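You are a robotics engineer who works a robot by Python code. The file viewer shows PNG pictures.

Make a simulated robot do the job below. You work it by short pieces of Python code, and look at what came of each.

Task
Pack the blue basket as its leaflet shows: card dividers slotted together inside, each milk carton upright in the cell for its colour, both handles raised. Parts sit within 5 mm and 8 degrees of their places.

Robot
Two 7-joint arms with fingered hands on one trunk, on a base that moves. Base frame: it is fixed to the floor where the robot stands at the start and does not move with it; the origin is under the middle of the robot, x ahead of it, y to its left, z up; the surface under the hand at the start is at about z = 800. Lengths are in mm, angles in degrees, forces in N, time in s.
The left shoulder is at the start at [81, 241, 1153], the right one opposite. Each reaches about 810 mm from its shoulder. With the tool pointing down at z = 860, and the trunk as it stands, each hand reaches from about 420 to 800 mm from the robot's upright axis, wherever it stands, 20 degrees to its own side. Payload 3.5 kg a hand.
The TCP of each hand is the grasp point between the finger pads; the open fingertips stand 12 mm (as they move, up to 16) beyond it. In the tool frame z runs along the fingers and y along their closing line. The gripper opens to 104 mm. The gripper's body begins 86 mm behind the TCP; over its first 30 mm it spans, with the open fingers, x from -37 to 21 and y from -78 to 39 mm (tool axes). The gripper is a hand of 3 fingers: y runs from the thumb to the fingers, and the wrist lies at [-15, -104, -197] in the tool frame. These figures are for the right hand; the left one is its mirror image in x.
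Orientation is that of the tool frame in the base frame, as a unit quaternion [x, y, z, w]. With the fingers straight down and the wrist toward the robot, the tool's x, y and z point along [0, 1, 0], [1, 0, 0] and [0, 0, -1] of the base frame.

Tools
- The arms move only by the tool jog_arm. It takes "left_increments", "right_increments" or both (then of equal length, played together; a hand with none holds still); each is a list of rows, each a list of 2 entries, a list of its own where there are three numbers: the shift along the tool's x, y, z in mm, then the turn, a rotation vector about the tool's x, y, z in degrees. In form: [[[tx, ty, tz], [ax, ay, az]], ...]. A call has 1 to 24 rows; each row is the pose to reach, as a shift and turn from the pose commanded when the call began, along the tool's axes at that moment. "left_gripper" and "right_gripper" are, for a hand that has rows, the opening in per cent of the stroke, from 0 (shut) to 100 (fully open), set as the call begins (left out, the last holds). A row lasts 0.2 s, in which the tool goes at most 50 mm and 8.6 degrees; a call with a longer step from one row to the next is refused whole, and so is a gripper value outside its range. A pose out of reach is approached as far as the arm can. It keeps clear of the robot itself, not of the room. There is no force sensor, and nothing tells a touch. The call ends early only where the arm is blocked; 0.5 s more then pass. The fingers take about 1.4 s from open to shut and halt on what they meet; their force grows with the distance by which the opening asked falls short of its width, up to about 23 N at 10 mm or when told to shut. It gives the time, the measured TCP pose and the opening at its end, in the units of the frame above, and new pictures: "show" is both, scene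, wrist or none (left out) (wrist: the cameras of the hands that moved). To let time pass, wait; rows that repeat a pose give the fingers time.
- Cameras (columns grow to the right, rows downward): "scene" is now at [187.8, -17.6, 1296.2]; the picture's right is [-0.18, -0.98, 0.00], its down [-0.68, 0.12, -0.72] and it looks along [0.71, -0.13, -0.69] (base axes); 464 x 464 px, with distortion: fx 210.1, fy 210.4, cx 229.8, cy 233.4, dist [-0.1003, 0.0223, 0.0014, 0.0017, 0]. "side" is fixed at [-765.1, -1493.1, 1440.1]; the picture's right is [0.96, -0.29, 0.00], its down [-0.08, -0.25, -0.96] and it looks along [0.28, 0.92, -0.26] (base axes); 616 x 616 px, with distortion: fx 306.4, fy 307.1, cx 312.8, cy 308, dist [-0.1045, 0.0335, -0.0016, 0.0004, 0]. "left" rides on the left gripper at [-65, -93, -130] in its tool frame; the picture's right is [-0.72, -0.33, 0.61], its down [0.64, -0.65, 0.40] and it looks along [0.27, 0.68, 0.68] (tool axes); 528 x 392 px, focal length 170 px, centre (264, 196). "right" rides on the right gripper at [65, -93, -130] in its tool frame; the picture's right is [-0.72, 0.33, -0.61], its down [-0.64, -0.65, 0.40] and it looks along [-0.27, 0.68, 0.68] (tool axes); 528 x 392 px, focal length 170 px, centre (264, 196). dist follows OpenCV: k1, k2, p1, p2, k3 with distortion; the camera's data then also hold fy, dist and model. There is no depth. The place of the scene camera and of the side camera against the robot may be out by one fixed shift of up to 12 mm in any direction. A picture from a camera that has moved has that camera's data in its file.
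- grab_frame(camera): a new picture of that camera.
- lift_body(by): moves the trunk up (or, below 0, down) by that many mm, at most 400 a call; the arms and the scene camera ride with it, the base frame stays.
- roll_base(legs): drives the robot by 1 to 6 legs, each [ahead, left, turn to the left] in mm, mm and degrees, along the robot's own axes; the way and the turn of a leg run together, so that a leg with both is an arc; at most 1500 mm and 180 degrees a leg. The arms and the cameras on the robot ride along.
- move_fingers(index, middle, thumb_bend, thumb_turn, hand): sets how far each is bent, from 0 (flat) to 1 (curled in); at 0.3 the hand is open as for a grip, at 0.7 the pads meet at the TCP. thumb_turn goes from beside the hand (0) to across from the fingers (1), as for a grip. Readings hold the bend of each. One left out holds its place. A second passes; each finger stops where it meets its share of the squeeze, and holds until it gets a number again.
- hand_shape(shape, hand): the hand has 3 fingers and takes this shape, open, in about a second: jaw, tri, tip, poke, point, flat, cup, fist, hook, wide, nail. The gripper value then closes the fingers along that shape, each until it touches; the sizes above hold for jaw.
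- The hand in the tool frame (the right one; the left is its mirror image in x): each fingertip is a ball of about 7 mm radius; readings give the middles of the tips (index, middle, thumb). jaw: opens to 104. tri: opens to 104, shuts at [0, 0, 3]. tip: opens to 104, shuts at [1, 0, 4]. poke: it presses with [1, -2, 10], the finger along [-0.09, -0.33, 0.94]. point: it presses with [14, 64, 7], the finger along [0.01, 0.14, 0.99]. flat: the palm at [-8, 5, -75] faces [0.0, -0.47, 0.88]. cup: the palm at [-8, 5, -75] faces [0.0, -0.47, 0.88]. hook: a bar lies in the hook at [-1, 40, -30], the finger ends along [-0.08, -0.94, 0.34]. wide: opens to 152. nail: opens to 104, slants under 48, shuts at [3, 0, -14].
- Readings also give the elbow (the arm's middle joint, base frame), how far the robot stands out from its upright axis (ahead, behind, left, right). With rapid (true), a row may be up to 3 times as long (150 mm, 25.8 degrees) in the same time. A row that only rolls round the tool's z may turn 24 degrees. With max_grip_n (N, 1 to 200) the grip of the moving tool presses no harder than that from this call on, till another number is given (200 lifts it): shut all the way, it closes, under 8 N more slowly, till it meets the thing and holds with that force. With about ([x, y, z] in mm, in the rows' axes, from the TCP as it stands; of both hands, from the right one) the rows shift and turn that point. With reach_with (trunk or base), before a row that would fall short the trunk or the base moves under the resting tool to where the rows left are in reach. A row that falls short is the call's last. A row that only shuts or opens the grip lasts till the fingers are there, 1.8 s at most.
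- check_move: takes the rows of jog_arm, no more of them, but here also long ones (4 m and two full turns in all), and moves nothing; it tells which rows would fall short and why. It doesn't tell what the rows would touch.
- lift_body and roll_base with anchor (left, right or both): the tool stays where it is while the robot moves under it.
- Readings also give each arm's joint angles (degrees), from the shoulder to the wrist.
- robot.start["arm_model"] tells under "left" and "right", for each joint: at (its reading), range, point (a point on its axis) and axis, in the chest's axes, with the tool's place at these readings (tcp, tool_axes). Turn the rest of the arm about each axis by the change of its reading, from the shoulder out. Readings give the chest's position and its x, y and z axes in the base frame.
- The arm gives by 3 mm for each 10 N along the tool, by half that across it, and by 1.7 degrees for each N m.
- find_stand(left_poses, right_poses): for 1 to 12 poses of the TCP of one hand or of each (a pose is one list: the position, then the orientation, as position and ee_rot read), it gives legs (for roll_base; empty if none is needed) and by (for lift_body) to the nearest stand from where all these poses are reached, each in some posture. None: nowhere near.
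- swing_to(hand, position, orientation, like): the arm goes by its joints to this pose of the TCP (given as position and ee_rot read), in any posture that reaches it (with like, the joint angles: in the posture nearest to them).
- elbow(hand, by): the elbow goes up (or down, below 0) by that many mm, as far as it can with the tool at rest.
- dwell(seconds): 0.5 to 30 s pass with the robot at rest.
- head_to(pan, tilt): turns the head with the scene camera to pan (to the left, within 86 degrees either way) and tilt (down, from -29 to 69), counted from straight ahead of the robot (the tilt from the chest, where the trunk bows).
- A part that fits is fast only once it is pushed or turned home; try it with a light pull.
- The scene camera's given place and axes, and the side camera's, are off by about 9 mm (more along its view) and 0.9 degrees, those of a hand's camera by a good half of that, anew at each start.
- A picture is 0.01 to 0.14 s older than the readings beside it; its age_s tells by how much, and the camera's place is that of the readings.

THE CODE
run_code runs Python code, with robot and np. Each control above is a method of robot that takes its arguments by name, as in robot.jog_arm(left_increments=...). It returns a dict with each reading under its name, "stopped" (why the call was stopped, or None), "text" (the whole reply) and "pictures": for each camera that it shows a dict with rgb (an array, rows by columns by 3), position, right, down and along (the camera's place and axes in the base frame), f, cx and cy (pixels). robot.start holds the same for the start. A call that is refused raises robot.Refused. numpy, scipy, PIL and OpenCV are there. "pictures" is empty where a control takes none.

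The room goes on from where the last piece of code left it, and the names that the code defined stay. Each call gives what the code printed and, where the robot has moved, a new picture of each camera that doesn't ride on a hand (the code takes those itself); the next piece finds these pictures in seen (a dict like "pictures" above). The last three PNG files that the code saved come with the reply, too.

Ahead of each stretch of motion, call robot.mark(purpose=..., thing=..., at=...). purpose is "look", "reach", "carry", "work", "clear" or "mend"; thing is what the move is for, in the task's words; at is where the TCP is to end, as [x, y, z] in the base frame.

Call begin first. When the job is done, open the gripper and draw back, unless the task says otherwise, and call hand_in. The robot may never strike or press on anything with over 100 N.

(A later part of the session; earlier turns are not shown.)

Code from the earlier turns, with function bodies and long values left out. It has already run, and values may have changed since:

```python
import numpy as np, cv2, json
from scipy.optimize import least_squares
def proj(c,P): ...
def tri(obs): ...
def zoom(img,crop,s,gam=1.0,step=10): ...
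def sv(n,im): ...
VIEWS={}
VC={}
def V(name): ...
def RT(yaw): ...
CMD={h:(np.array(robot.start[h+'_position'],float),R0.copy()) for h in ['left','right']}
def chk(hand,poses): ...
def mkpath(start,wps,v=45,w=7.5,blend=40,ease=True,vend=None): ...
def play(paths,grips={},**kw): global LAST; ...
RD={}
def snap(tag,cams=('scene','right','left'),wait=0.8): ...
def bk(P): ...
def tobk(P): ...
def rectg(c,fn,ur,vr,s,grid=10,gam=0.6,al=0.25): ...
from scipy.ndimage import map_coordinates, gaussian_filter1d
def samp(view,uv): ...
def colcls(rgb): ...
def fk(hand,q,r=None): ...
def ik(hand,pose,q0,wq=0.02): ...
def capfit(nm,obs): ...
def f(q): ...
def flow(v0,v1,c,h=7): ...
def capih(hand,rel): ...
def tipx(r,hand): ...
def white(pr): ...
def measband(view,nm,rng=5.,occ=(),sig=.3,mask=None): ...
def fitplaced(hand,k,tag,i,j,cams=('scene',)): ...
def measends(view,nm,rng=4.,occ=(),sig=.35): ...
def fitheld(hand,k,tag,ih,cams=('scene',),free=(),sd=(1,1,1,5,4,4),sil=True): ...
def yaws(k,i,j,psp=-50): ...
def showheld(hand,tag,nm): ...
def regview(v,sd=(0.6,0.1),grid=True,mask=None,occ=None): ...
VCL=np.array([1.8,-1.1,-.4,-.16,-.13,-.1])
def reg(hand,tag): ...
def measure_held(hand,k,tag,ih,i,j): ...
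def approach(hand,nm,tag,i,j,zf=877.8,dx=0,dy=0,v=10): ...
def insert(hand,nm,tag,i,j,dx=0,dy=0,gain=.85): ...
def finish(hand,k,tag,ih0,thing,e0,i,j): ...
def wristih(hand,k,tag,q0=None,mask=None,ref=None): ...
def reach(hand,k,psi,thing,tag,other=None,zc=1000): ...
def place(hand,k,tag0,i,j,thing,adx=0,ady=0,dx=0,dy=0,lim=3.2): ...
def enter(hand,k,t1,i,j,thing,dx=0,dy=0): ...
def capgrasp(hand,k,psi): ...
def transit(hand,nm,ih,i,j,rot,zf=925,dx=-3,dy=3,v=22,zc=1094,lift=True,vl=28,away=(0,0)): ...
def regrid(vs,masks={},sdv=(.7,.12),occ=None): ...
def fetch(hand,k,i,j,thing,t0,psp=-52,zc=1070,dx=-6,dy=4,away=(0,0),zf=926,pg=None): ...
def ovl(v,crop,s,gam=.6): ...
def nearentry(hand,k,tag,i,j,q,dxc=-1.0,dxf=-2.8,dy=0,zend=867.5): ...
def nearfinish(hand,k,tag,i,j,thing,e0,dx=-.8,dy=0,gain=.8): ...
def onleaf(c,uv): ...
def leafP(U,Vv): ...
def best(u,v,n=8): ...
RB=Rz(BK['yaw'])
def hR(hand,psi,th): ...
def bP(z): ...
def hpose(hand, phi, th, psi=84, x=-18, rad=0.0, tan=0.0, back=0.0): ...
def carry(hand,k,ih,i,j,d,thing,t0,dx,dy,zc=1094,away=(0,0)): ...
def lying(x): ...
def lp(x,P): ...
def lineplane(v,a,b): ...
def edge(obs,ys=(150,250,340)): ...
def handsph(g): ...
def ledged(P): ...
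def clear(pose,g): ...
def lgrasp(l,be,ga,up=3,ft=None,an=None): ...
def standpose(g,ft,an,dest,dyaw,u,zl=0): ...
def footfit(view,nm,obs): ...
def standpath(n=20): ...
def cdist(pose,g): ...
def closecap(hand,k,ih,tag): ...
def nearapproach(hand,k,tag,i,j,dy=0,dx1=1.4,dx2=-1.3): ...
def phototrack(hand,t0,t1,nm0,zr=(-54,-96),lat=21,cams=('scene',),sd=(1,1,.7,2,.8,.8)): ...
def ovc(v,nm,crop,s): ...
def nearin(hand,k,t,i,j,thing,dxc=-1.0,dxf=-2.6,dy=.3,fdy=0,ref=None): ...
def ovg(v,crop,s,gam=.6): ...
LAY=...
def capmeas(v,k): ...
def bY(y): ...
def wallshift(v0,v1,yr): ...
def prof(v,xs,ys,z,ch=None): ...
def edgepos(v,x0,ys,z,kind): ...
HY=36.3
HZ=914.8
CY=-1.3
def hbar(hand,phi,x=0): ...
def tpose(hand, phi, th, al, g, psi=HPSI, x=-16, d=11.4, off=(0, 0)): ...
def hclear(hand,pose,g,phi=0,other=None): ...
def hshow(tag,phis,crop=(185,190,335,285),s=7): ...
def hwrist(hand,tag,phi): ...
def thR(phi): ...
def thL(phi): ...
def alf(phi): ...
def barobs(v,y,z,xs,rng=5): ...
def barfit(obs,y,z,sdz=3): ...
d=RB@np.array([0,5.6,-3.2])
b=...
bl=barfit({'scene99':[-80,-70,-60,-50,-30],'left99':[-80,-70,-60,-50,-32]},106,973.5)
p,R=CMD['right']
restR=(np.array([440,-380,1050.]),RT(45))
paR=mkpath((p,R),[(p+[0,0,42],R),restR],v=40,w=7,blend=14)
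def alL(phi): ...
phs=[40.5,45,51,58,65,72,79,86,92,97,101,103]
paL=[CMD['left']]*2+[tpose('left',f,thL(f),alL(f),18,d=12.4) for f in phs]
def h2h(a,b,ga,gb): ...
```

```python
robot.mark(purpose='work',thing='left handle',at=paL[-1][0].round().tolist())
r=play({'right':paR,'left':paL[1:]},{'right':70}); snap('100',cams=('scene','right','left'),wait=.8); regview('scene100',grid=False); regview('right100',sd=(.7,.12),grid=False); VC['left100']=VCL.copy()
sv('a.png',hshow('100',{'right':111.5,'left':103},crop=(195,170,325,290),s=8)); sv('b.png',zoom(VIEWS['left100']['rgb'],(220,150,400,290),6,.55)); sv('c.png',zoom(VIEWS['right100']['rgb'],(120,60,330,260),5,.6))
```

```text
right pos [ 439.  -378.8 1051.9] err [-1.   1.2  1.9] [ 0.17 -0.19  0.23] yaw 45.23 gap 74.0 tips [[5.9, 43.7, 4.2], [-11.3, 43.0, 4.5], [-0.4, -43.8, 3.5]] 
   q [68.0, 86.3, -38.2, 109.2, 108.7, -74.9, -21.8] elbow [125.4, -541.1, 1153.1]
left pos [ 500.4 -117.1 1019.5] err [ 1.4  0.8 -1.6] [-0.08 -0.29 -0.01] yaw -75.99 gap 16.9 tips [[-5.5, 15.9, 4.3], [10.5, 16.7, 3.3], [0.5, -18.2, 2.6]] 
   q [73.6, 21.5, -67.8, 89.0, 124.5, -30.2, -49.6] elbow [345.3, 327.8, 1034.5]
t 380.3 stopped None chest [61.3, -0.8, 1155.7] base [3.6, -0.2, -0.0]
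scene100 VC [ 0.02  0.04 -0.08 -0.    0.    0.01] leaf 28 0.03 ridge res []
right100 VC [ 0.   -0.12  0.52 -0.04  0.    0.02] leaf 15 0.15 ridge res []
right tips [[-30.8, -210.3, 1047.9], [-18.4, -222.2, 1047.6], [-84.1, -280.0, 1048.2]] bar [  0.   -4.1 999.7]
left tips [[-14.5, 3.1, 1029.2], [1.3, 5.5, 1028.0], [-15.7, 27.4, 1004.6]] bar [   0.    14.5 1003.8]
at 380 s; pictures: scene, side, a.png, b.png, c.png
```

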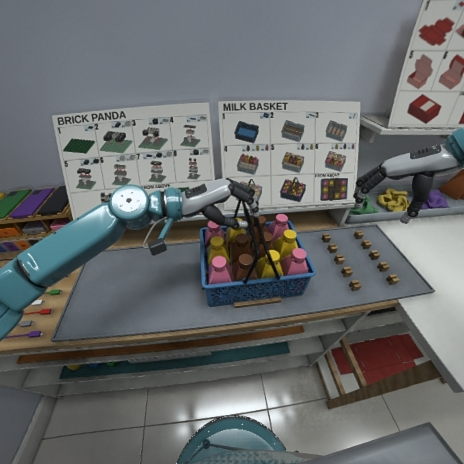

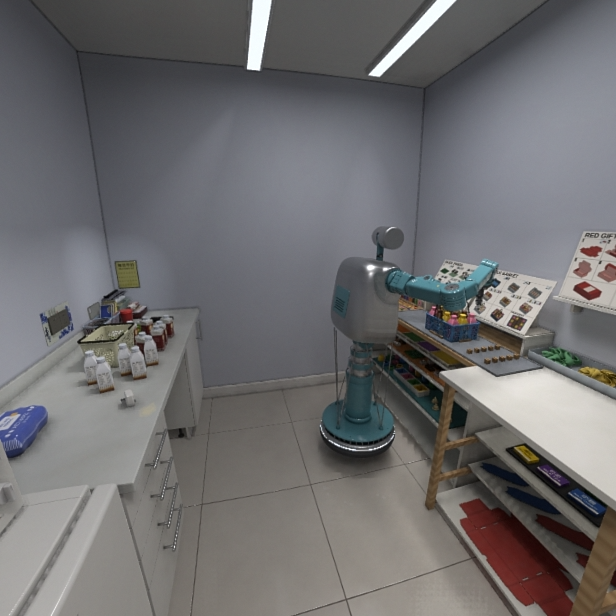

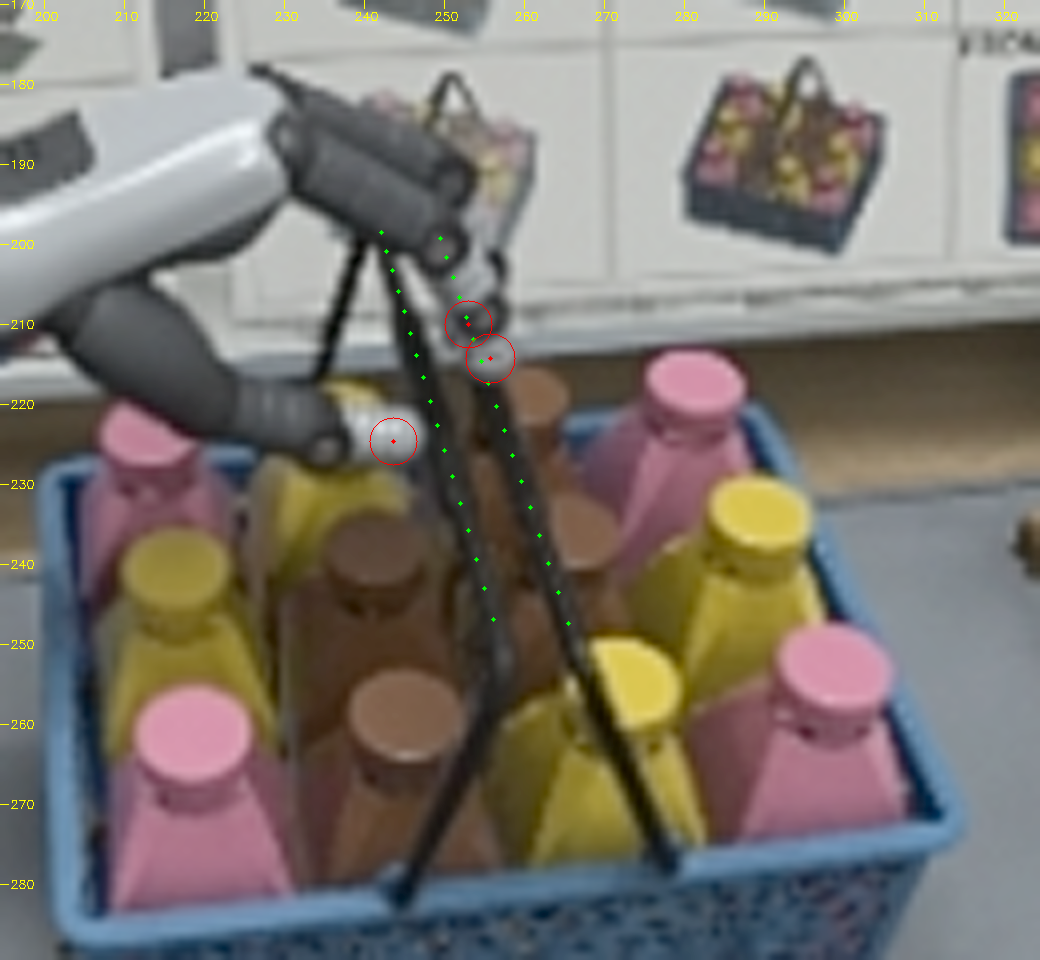

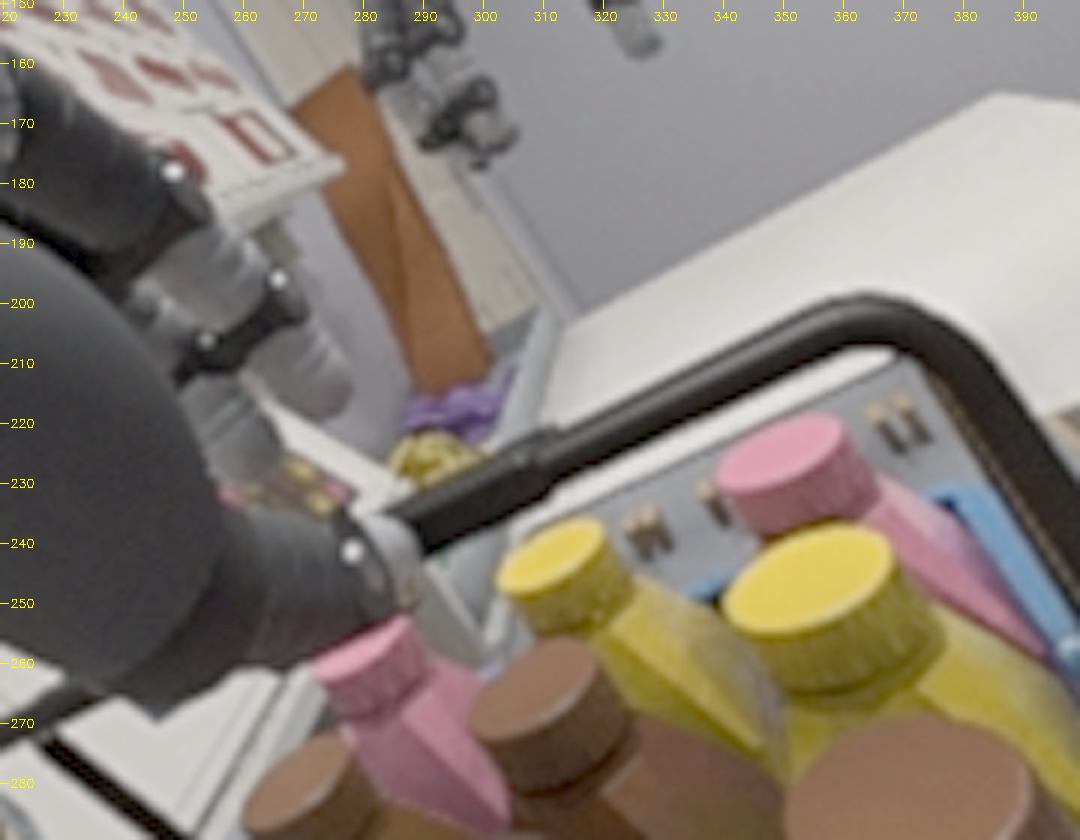

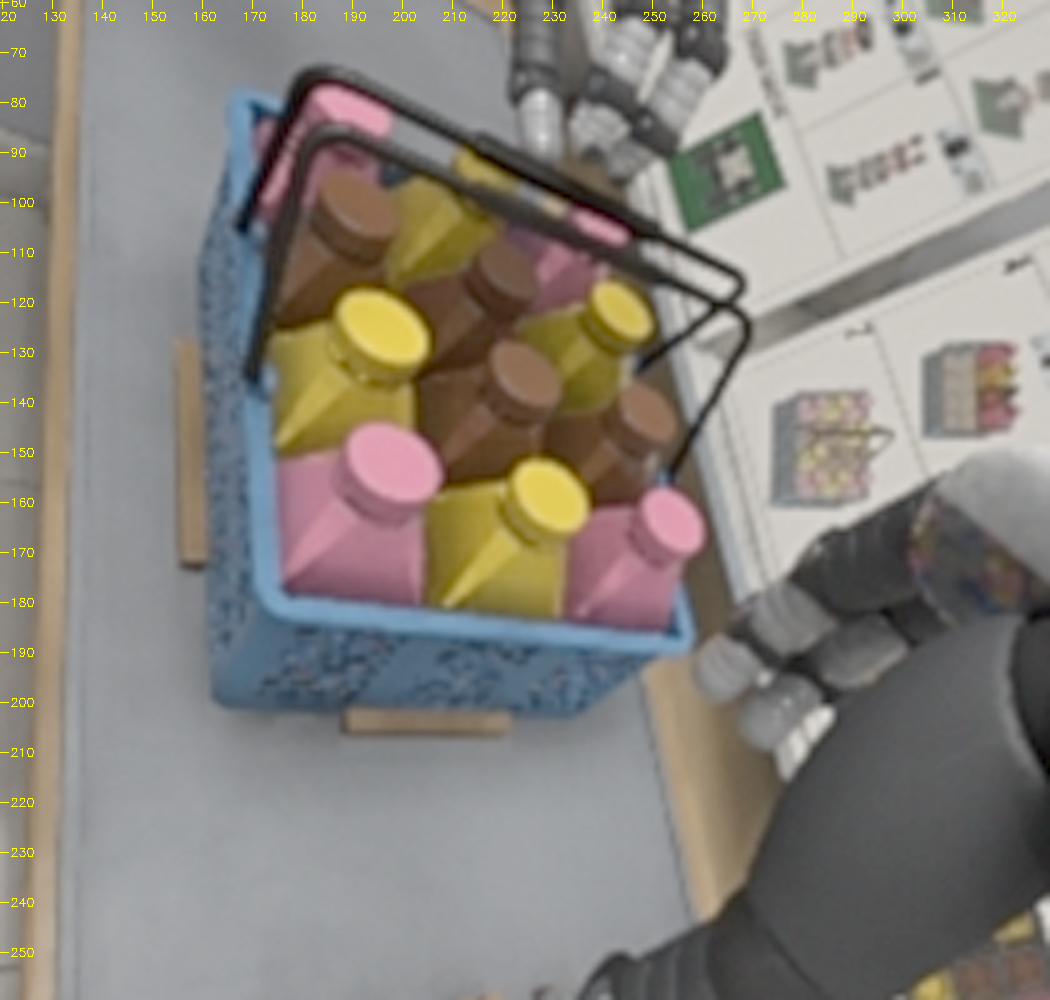

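```python
br=barfit({'scene100':[-80,-70,-60,-50,-30,-20],'right100':[-80,-70,-60,-50,-30,50,60,70]},-4,1000)
bl=barfit({'scene100':[-80,-70,-60,-50,-30,0,10,50],'right100':[-70,-60,-50,-30,50,60,70]},15,1003)
sv('a.png',rectg(V('scene100'),bP(909.5),(105,-110),(140,-140),4.4,grid=10,al=.18))
def edgey(v,y0,xs,z):
    ys=np.arange(y0-6,y0+6.01,.1); U,Y=np.meshgrid(xs,ys,indexing='ij'); pr=samp(v,proj(V(v),np.stack([U,Y,np.full_like(U,z)],-1)@RB.T+bk([0,0,0]))).mean(0)
    s=(pr[:,2]-pr[:,0])/pr.sum(1); g=np.abs(gaussian_filter1d(s,8,order=1)); return round(ys[12:-12][g[12:-12].argmax()],1)
print(edgey('scene100',126,np.arange(-70,0,2.),909.),edgey('scene100',-128,np.arange(-70,0,2.),909.))
```

```text
{'scene100': 6, 'right100': 4} [ -3.5 998.6] res [-0.5  0.5  1.2 -0.3 -0.2  0.1  0.1  0.1 -0.2  0.  -0.1]
{'scene100': 5, 'right100': 7} [  15.2 1003.3] res [ 4.4  1.6 -0.4 -0.4 -0.2  0.1  0.1 -0.1  0.1 -0.1 -0.1 -0.1  0. ]
130.3 -123.5
at 380 s; pictures: a.png
```

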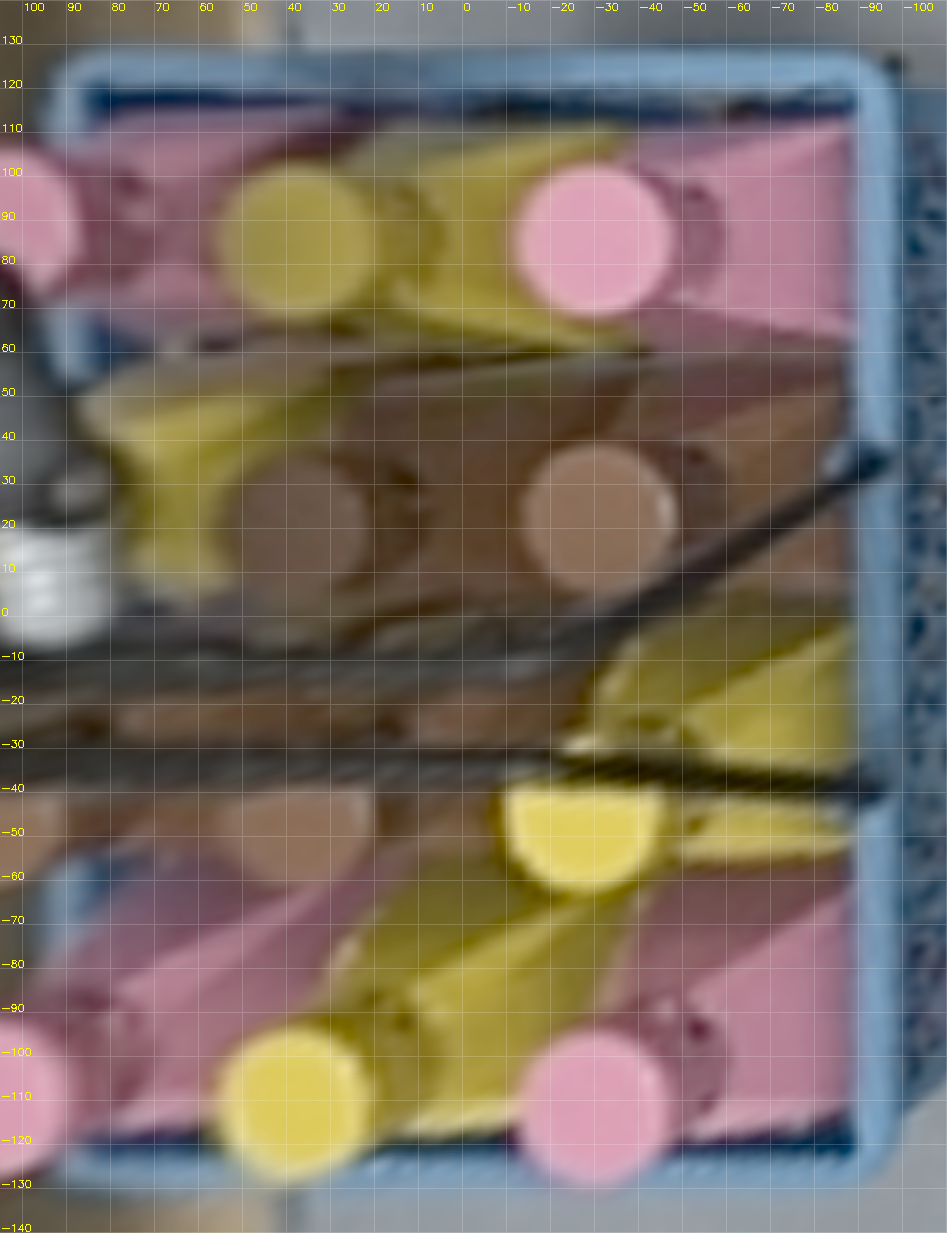

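```python
p,R=CMD['left']; d=RB@np.array([0,-11.2,-2.8])
robot.mark(purpose='work',thing='left handle',at=(p+d).round().tolist())
r=play({'left':[(p+d*u,R) for u in (.25,.55,.8,.94,1)]}); snap('101',cams=('scene','right','left'),wait=.8); regview('scene101',grid=False); regview('right101',sd=(.7,.12),grid=False)
sv('a.png',hshow('101',{'right':110.2,'left':110.2},crop=(195,170,325,290),s=8)); sv('c.png',zoom(VIEWS['right101']['rgb'],(150,60,290,200),7,.6))
def barprof(v,z,xs):
    ys=np.arange(-20,20.01,.2); U,Y=np.meshgrid(xs,ys,indexing='ij'); L=samp(v,proj(V(v),np.stack([U,Y,np.full_like(U,z)],-1)@RB.T+bk([0,0,0]))).max(-1).mean(0)
    g=gaussian_filter1d(L,3,order=1); return round(ys[g.argmin()],1),round(ys[g.argmax()],1)
print(barprof('scene101',1000,np.arange(44,76,2.)))
sv('b.png',rectg(V('scene101'),bP(1000.),(105,-110),(40,-40),5,grid=10,al=.15))
```

```text
left pos [ 499.3 -129.4 1017.3] err [ 1.  -0.3 -1. ] [-0.08 -0.29 -0.01] yaw -75.99 gap 16.9 tips [[-5.5, 15.9, 4.3], [10.5, 16.7, 3.3], [0.5, -18.2, 2.6]] 
   q [73.6, 19.6, -68.2, 87.6, 123.7, -29.6, -49.4] elbow [348.7, 314.2, 1032.4]
t 381.4 stopped None chest [61.4, -0.8, 1155.7] base [3.6, -0.2, -0.0]
scene101 VC [ 0.    0.04 -0.08 -0.    0.    0.01] leaf 28 0.03 ridge res []
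right101 VC [-0.   -0.14  0.47 -0.04  0.    0.02] leaf 14 0.16 ridge res []
right tips [[-30.8, -210.2, 1047.8], [-18.3, -222.1, 1047.5], [-84.0, -279.9, 1048.1]] bar [   0.    -6.1 1000.5]
left tips [[-12.3, -8.2, 1027.5], [3.6, -5.8, 1026.3], [-13.3, 16.2, 1002.8]] bar [   0.     3.5 1000.5]
(np.float64(-0.0), np.float64(-5.0))
at 381 s; pictures: scene, side, a.png, c.png, b.png
```

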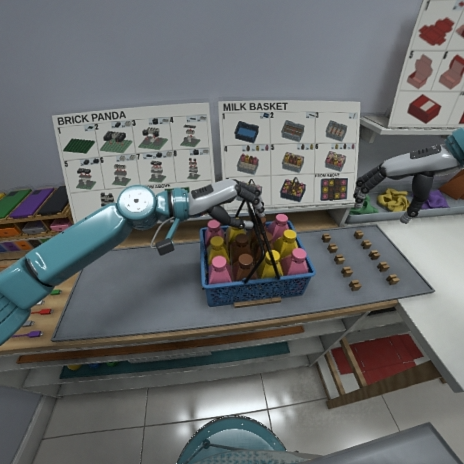

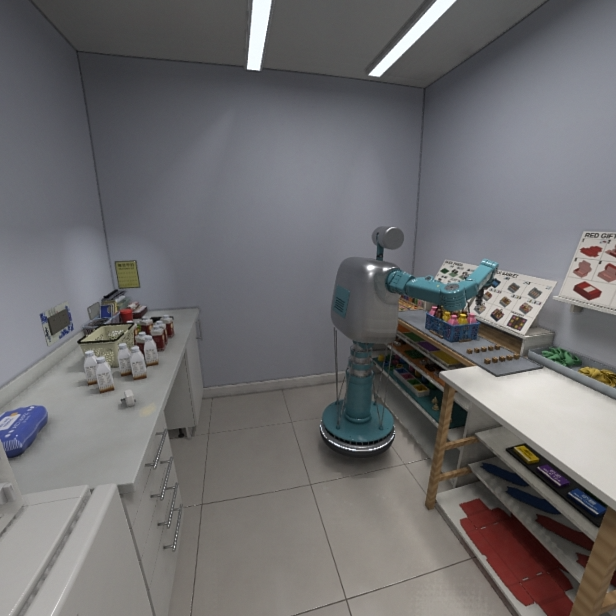

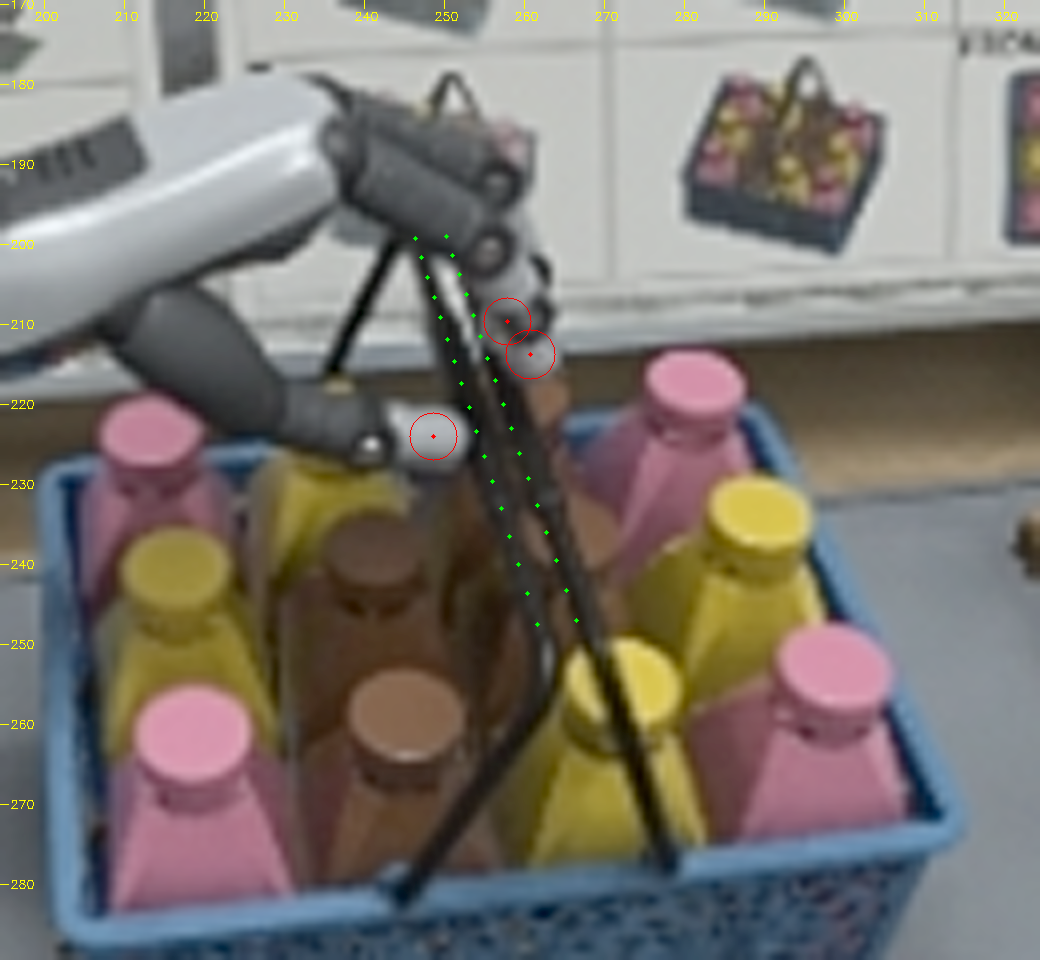

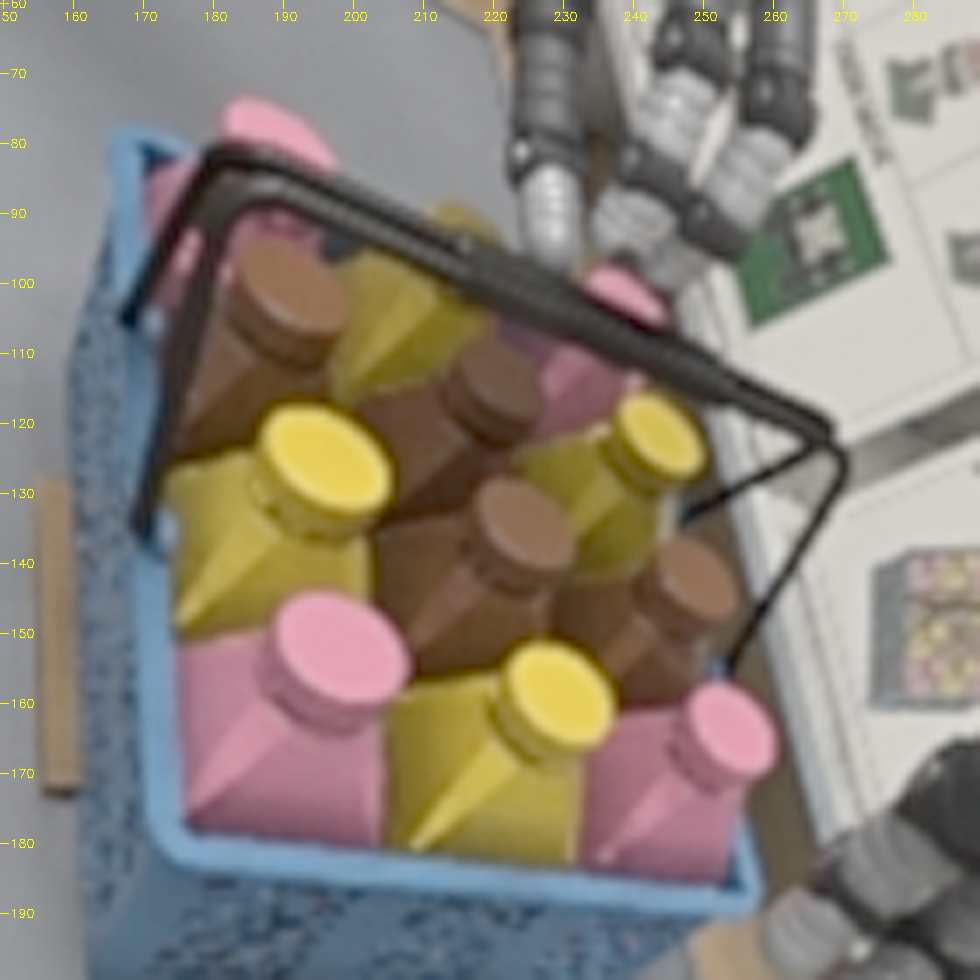

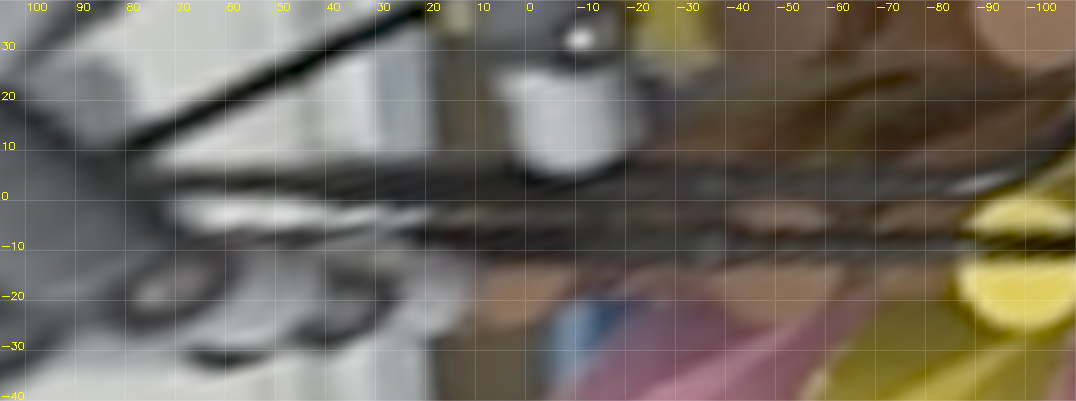

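```python
p,R=CMD['left']; restL=(np.array([450,140,1050.]),RT(-45))
paL=mkpath((p,R),[(p+RB@np.array([0,36,16.]),R),restL],v=40,w=7,blend=14)
cl=[hclear('left',x,g_,110.5,other=108.5).tolist() for x in paL[:4] for g_ in (18,70)]; print(cl); txt=chk('left',paL); print(txt)
if txt.startswith('every row') and min(min(c_) for c_ in cl)>4:
    robot.mark(purpose='clear',thing='left handle',at=restL[0].round().tolist())
    r=play({'left':paL},{'left':70}); snap('102',cams=('scene','right','left'),wait=1.5)
    regview('scene102',grid=False); regview('right102',sd=(.7,.12),grid=False); VC['left102']=VCL.copy(); regview('left102',sd=(1.5,.25),grid=False)
    sv('a.png',zoom(VIEWS['scene102']['rgb'],(185,170,335,315),7,.75)); sv('b.png',zoom(VIEWS['left102']['rgb'],(230,50,390,220),6,.65))
    sv('c.png',rectg(V('scene102'),bP(1000.),(105,-110),(40,-40),5,grid=10,al=.15))
```

```text
[[15.5, 20.4, 113.1, 52.3, 23.3], [31.4, 40.2, 95.9, 33.4, 37.8], [43.1, 39.9, 111.6, 62.1, 46.9], [56.5, 49.7, 95.6, 43.4, 52.4], [69.1, 57.7, 111.5, 65.2, 66.4], [84.2, 58.6, 92.3, 48.3, 64.6], [94.7, 77.9, 110.5, 67.9, 87.7], [111.2, 72.0, 94.8, 52.9, 79.8]]
every row is in reach
left fingertips at the last pose, as now bent (base frame): [[457.0, 124.0, 1045.0], [469.0, 136.0, 1045.0], [438.0, 152.0, 1046.0]]
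left pos [ 449.9  140.2 1048.5] err [-0.1  0.2 -1.5] [-0.   -0.    0.18] yaw -44.82 gap 69.8 tips [[-6.5, 42.1, 4.1], [10.8, 42.9, 4.3], [0.3, -43.9, 3.0]] 
   q [130.8, 54.7, -106.7, 124.9, 93.0, -54.0, 28.1] elbow [253.9, 469.3, 1247.9]
t 384.3 stopped None chest [61.2, -0.8, 1156.1] base [3.6, -0.2, -0.0]
scene102 VC [ 0.    0.06 -0.07 -0.01  0.    0.01] leaf 29 0.03 ridge res []
right102 VC [-0.02 -0.18  0.55 -0.05  0.01  0.01] leaf 17 0.16 ridge res []
left102 VC [ 1.07  0.27 -1.3  -0.02 -0.08  0.09] leaf 20 0.11 ridge res []
at 384 s; pictures: scene, side, a.png, b.png, c.png
```

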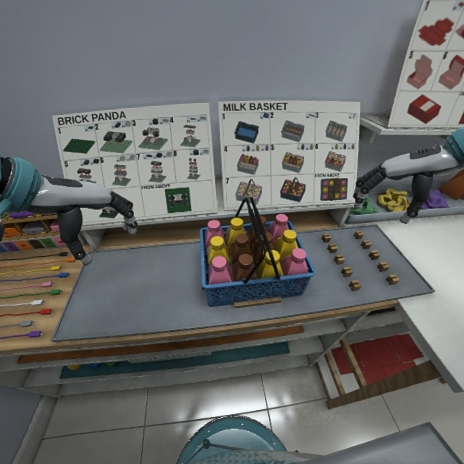

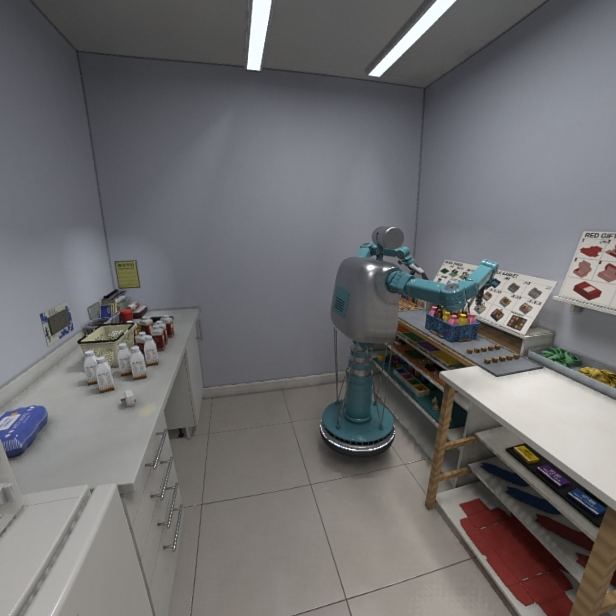

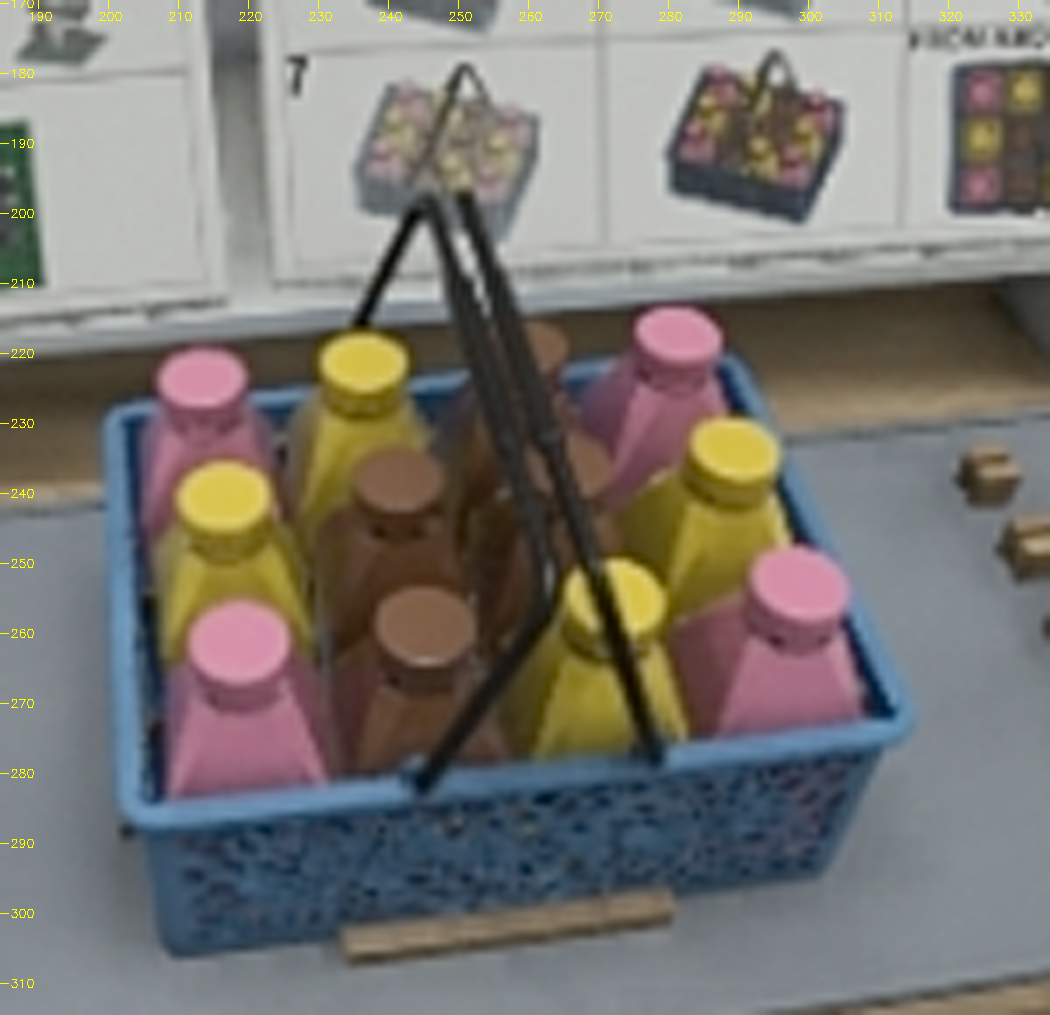

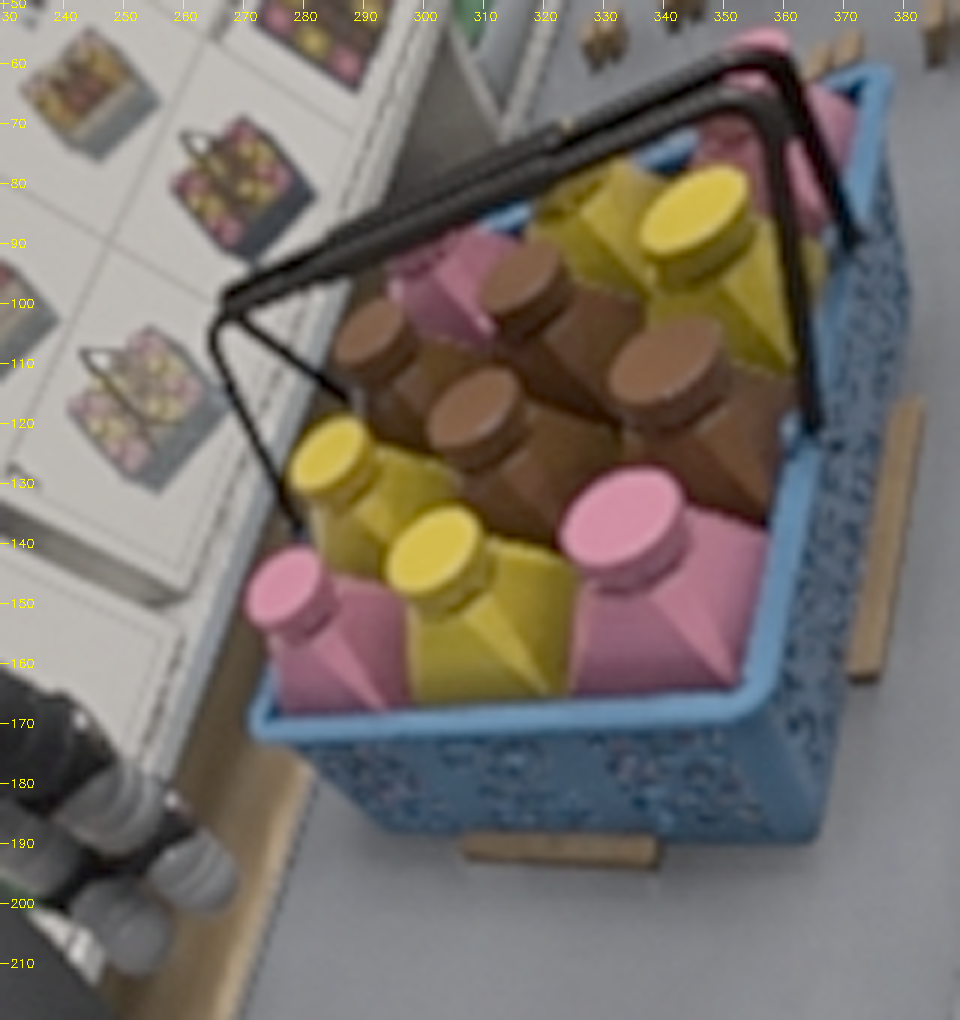

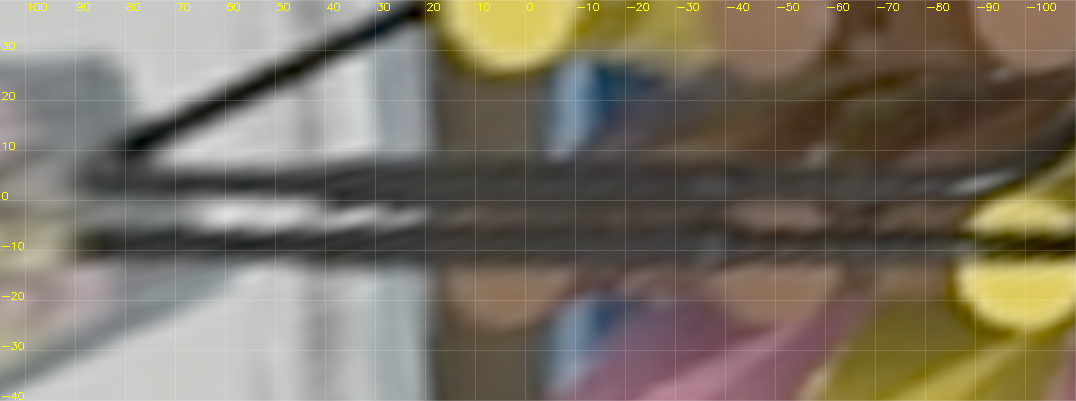

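```python
def capuv(v,P0):
    c=V(v); P0=P0.copy()
    for it in range(3):
        th=np.linspace(0,2*np.pi,36,endpoint=False); E=np.c_[np.cos(th),np.sin(th),0*th]; rs=np.arange(11,19.01,.25)
        pr=samp(v,proj(c,P0+rs[None,:,None]*E[:,None,:])); g=np.linalg.norm(gaussian_filter1d(pr,2,axis=1,order=1),axis=2); j=g[:,3:-3].argmax(1)+3
        w=g[np.arange(36),j]; w=np.clip(w/np.median(w),0,1)
        s=least_squares(lambda x:(rs[j]-x[2]-E[:,:2]@x[:2])*w,[0,0,15],loss='soft_l1',f_scale=.5); P0[:2]+=s.x[:2]
    return proj(c,P0)
for k,(i,j) in LAY.items():
    P95=capmeas('scene95',k)[0]; P0=bk(P95); P2_=capmeas('scene102',k)[0]
    vs=['scene95']+(['left102'] if j<=1 else ['right102'])+(['left102'] if j==2 else ['right102'] if j==1 else [])
    T=tobk(tri([(V(v),capuv(v,P0)) for v in vs])[0])
    print(k,(i,j),'moved since packing',(P2_-P95)[:2].round(1),'tri',T.round(1),'off place',(T[:2]-[59*i-1.2,88.5-59*j-1.0]).round(1))
sv('a.png',np.vstack([zoom(VIEWS[v]['rgb'],(0,170,464,370),2.8,.85) for v in ('scene5','scene102')]))
print(RD['102']['text'])
```

```text
P1 (1, 0) moved since packing [-0.1  0. ] tri [ 59.2  89.2 950. ] off place [1.4 1.7]
Y3 (1, 1) moved since packing [0.1 0.1] tri [ 59.7  30.5 950.6] off place [1.9 2. ]
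B4 (1, 2) moved since packing [-0.3 -0.9] tri [ 60.1 -29.6 951. ] off place [2.3 0.9]
P3 (1, 3) moved since packing [0.  0.2] tri [ 59.6 -88.1 950.8] off place [1.8 1.4]
Y2 (0, 0) moved since packing [-0.1  0. ] tri [ -1.5  86.1 950.6] off place [-0.3 -1.4]
B2 (0, 1) moved since packing [0.  0.3] tri [  0.2  27.8 950.2] off place [ 1.4 -0.7]
B3 (0, 2) moved since packing [ 0.2 -0.7] tri [ -1.4 -30.3 949.9] off place [-0.2  0.2]
Y4 (0, 3) moved since packing [0.1 0.5] tri [ -1.4 -89.6 950.8] off place [-0.2 -0.1]
P2 (-1, 0) moved since packing [-0.  0.] tri [-61.7  86.4 950. ] off place [-1.5 -1.1]
B1 (-1, 1) moved since packing [-0.2  0.1] tri [-63.8  30.3 951. ] off place [-3.6  1.8]
Y1 (-1, 2) moved since packing [0.  0.1] tri [-59.8 -30.2 950.4] off place [0.4 0.3]
P4 (-1, 3) moved since packing [-0.1  0.3] tri [-62.  -90.2 950.6] off place [-1.8 -0.7]
clock: 384.3
left_position: [449.9, 140.2, 1048.5]
left_ee_rot: [0.923, 0.384, 0.0, 0.0]
left_finger_gap: 69.8
left_shape: jaw
left_bend: [0.42, 0.42, 0.44, 0.99]
left_fingertips: [[-6.5, 42.1, 4.1], [10.8, 42.9, 4.3], [0.3, -43.9, 3.0]]
left_joint angles: [130.8, 54.7, -106.7, 124.9, 93.0, -54.0, 28.1]
left_elbow: [253.9, 469.3, 1247.9]
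right_position: [439.0, -378.7, 1051.8]
right_ee_rot: [0.381, 0.925, 0.002, 0.001]
right_finger_gap: 74.0
right_shape: jaw
right_bend: [0.42, 0.42, 0.41, 0.99]
right_fingertips: [[5.9, 43.7, 4.2], [-11.3, 43.0, 4.5], [-0.4, -43.8, 3.5]]
right_joint angles: [67.9, 86.3, -38.3, 109.2, 108.7, -74.8, -21.8]
right_elbow: [125.6, -542.1, 1155.4]
left joints allow a turn about the tool's z of: [190.0, -170.0]
trunk travel left (down, up): [-251.0, 503.0]
robot x, y, heading: [3.6, -0.2, -0.0]
stands out: [515.0, 240.0, 538.0, 602.0]
chest position: [61.2, -0.8, 1156.1]
chest axes: [[0.9854, 0.0, -0.17], [0.0, 1.0, 0.0], [0.17, 0.0, 0.9854]]
head pan, tilt: [-10.1, 43.9]
at 384 s; pictures: a.png
```

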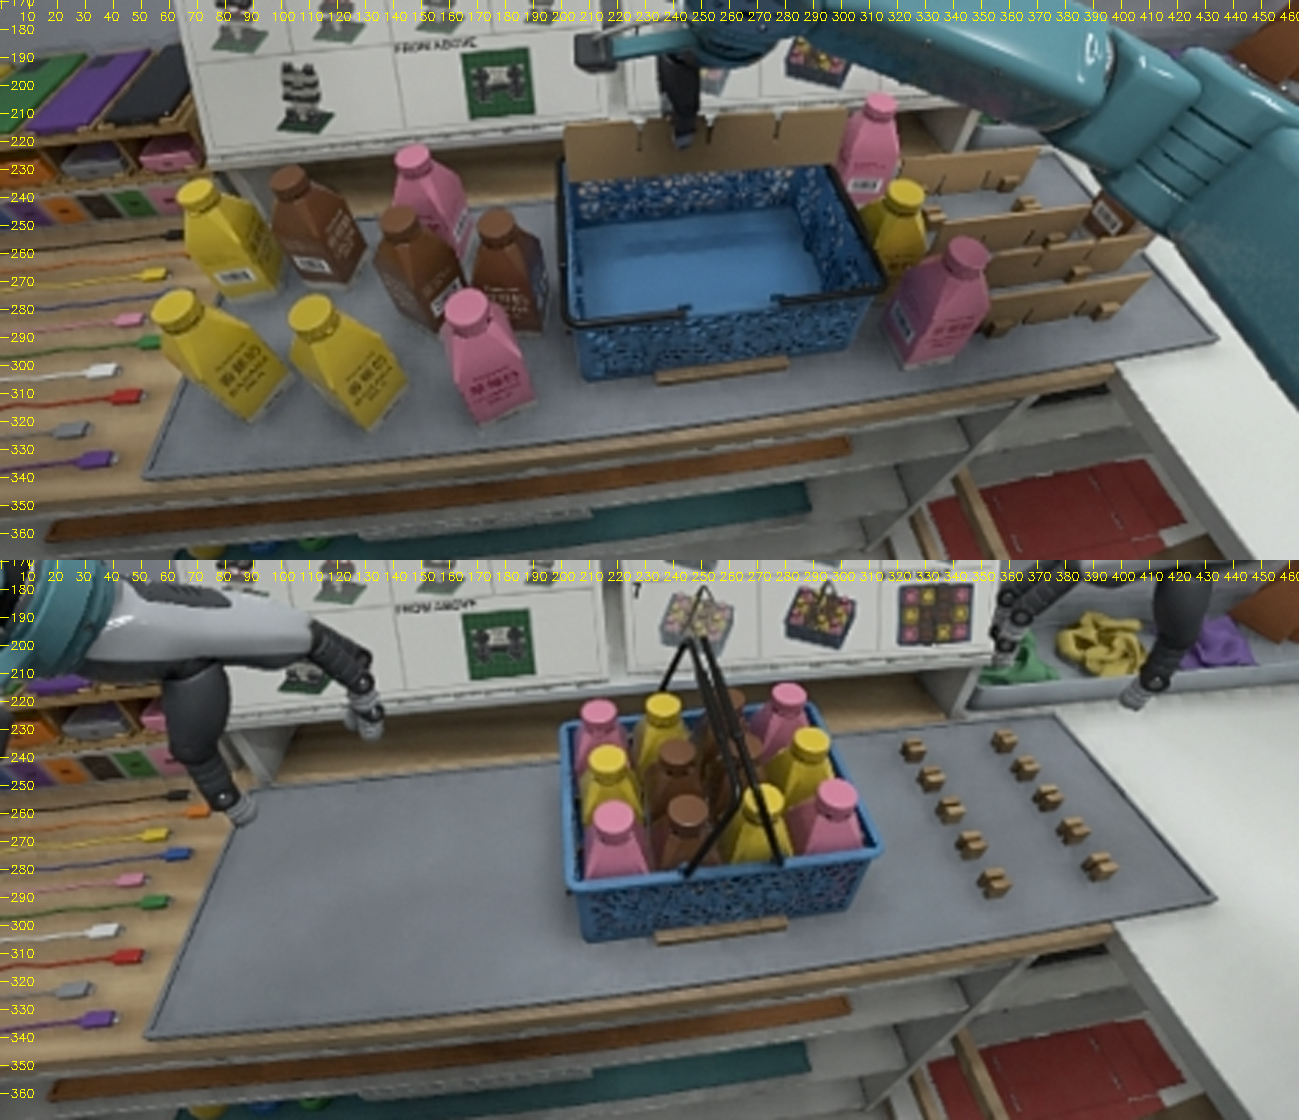

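Request:
hand_in()

```text
Handed in.
```

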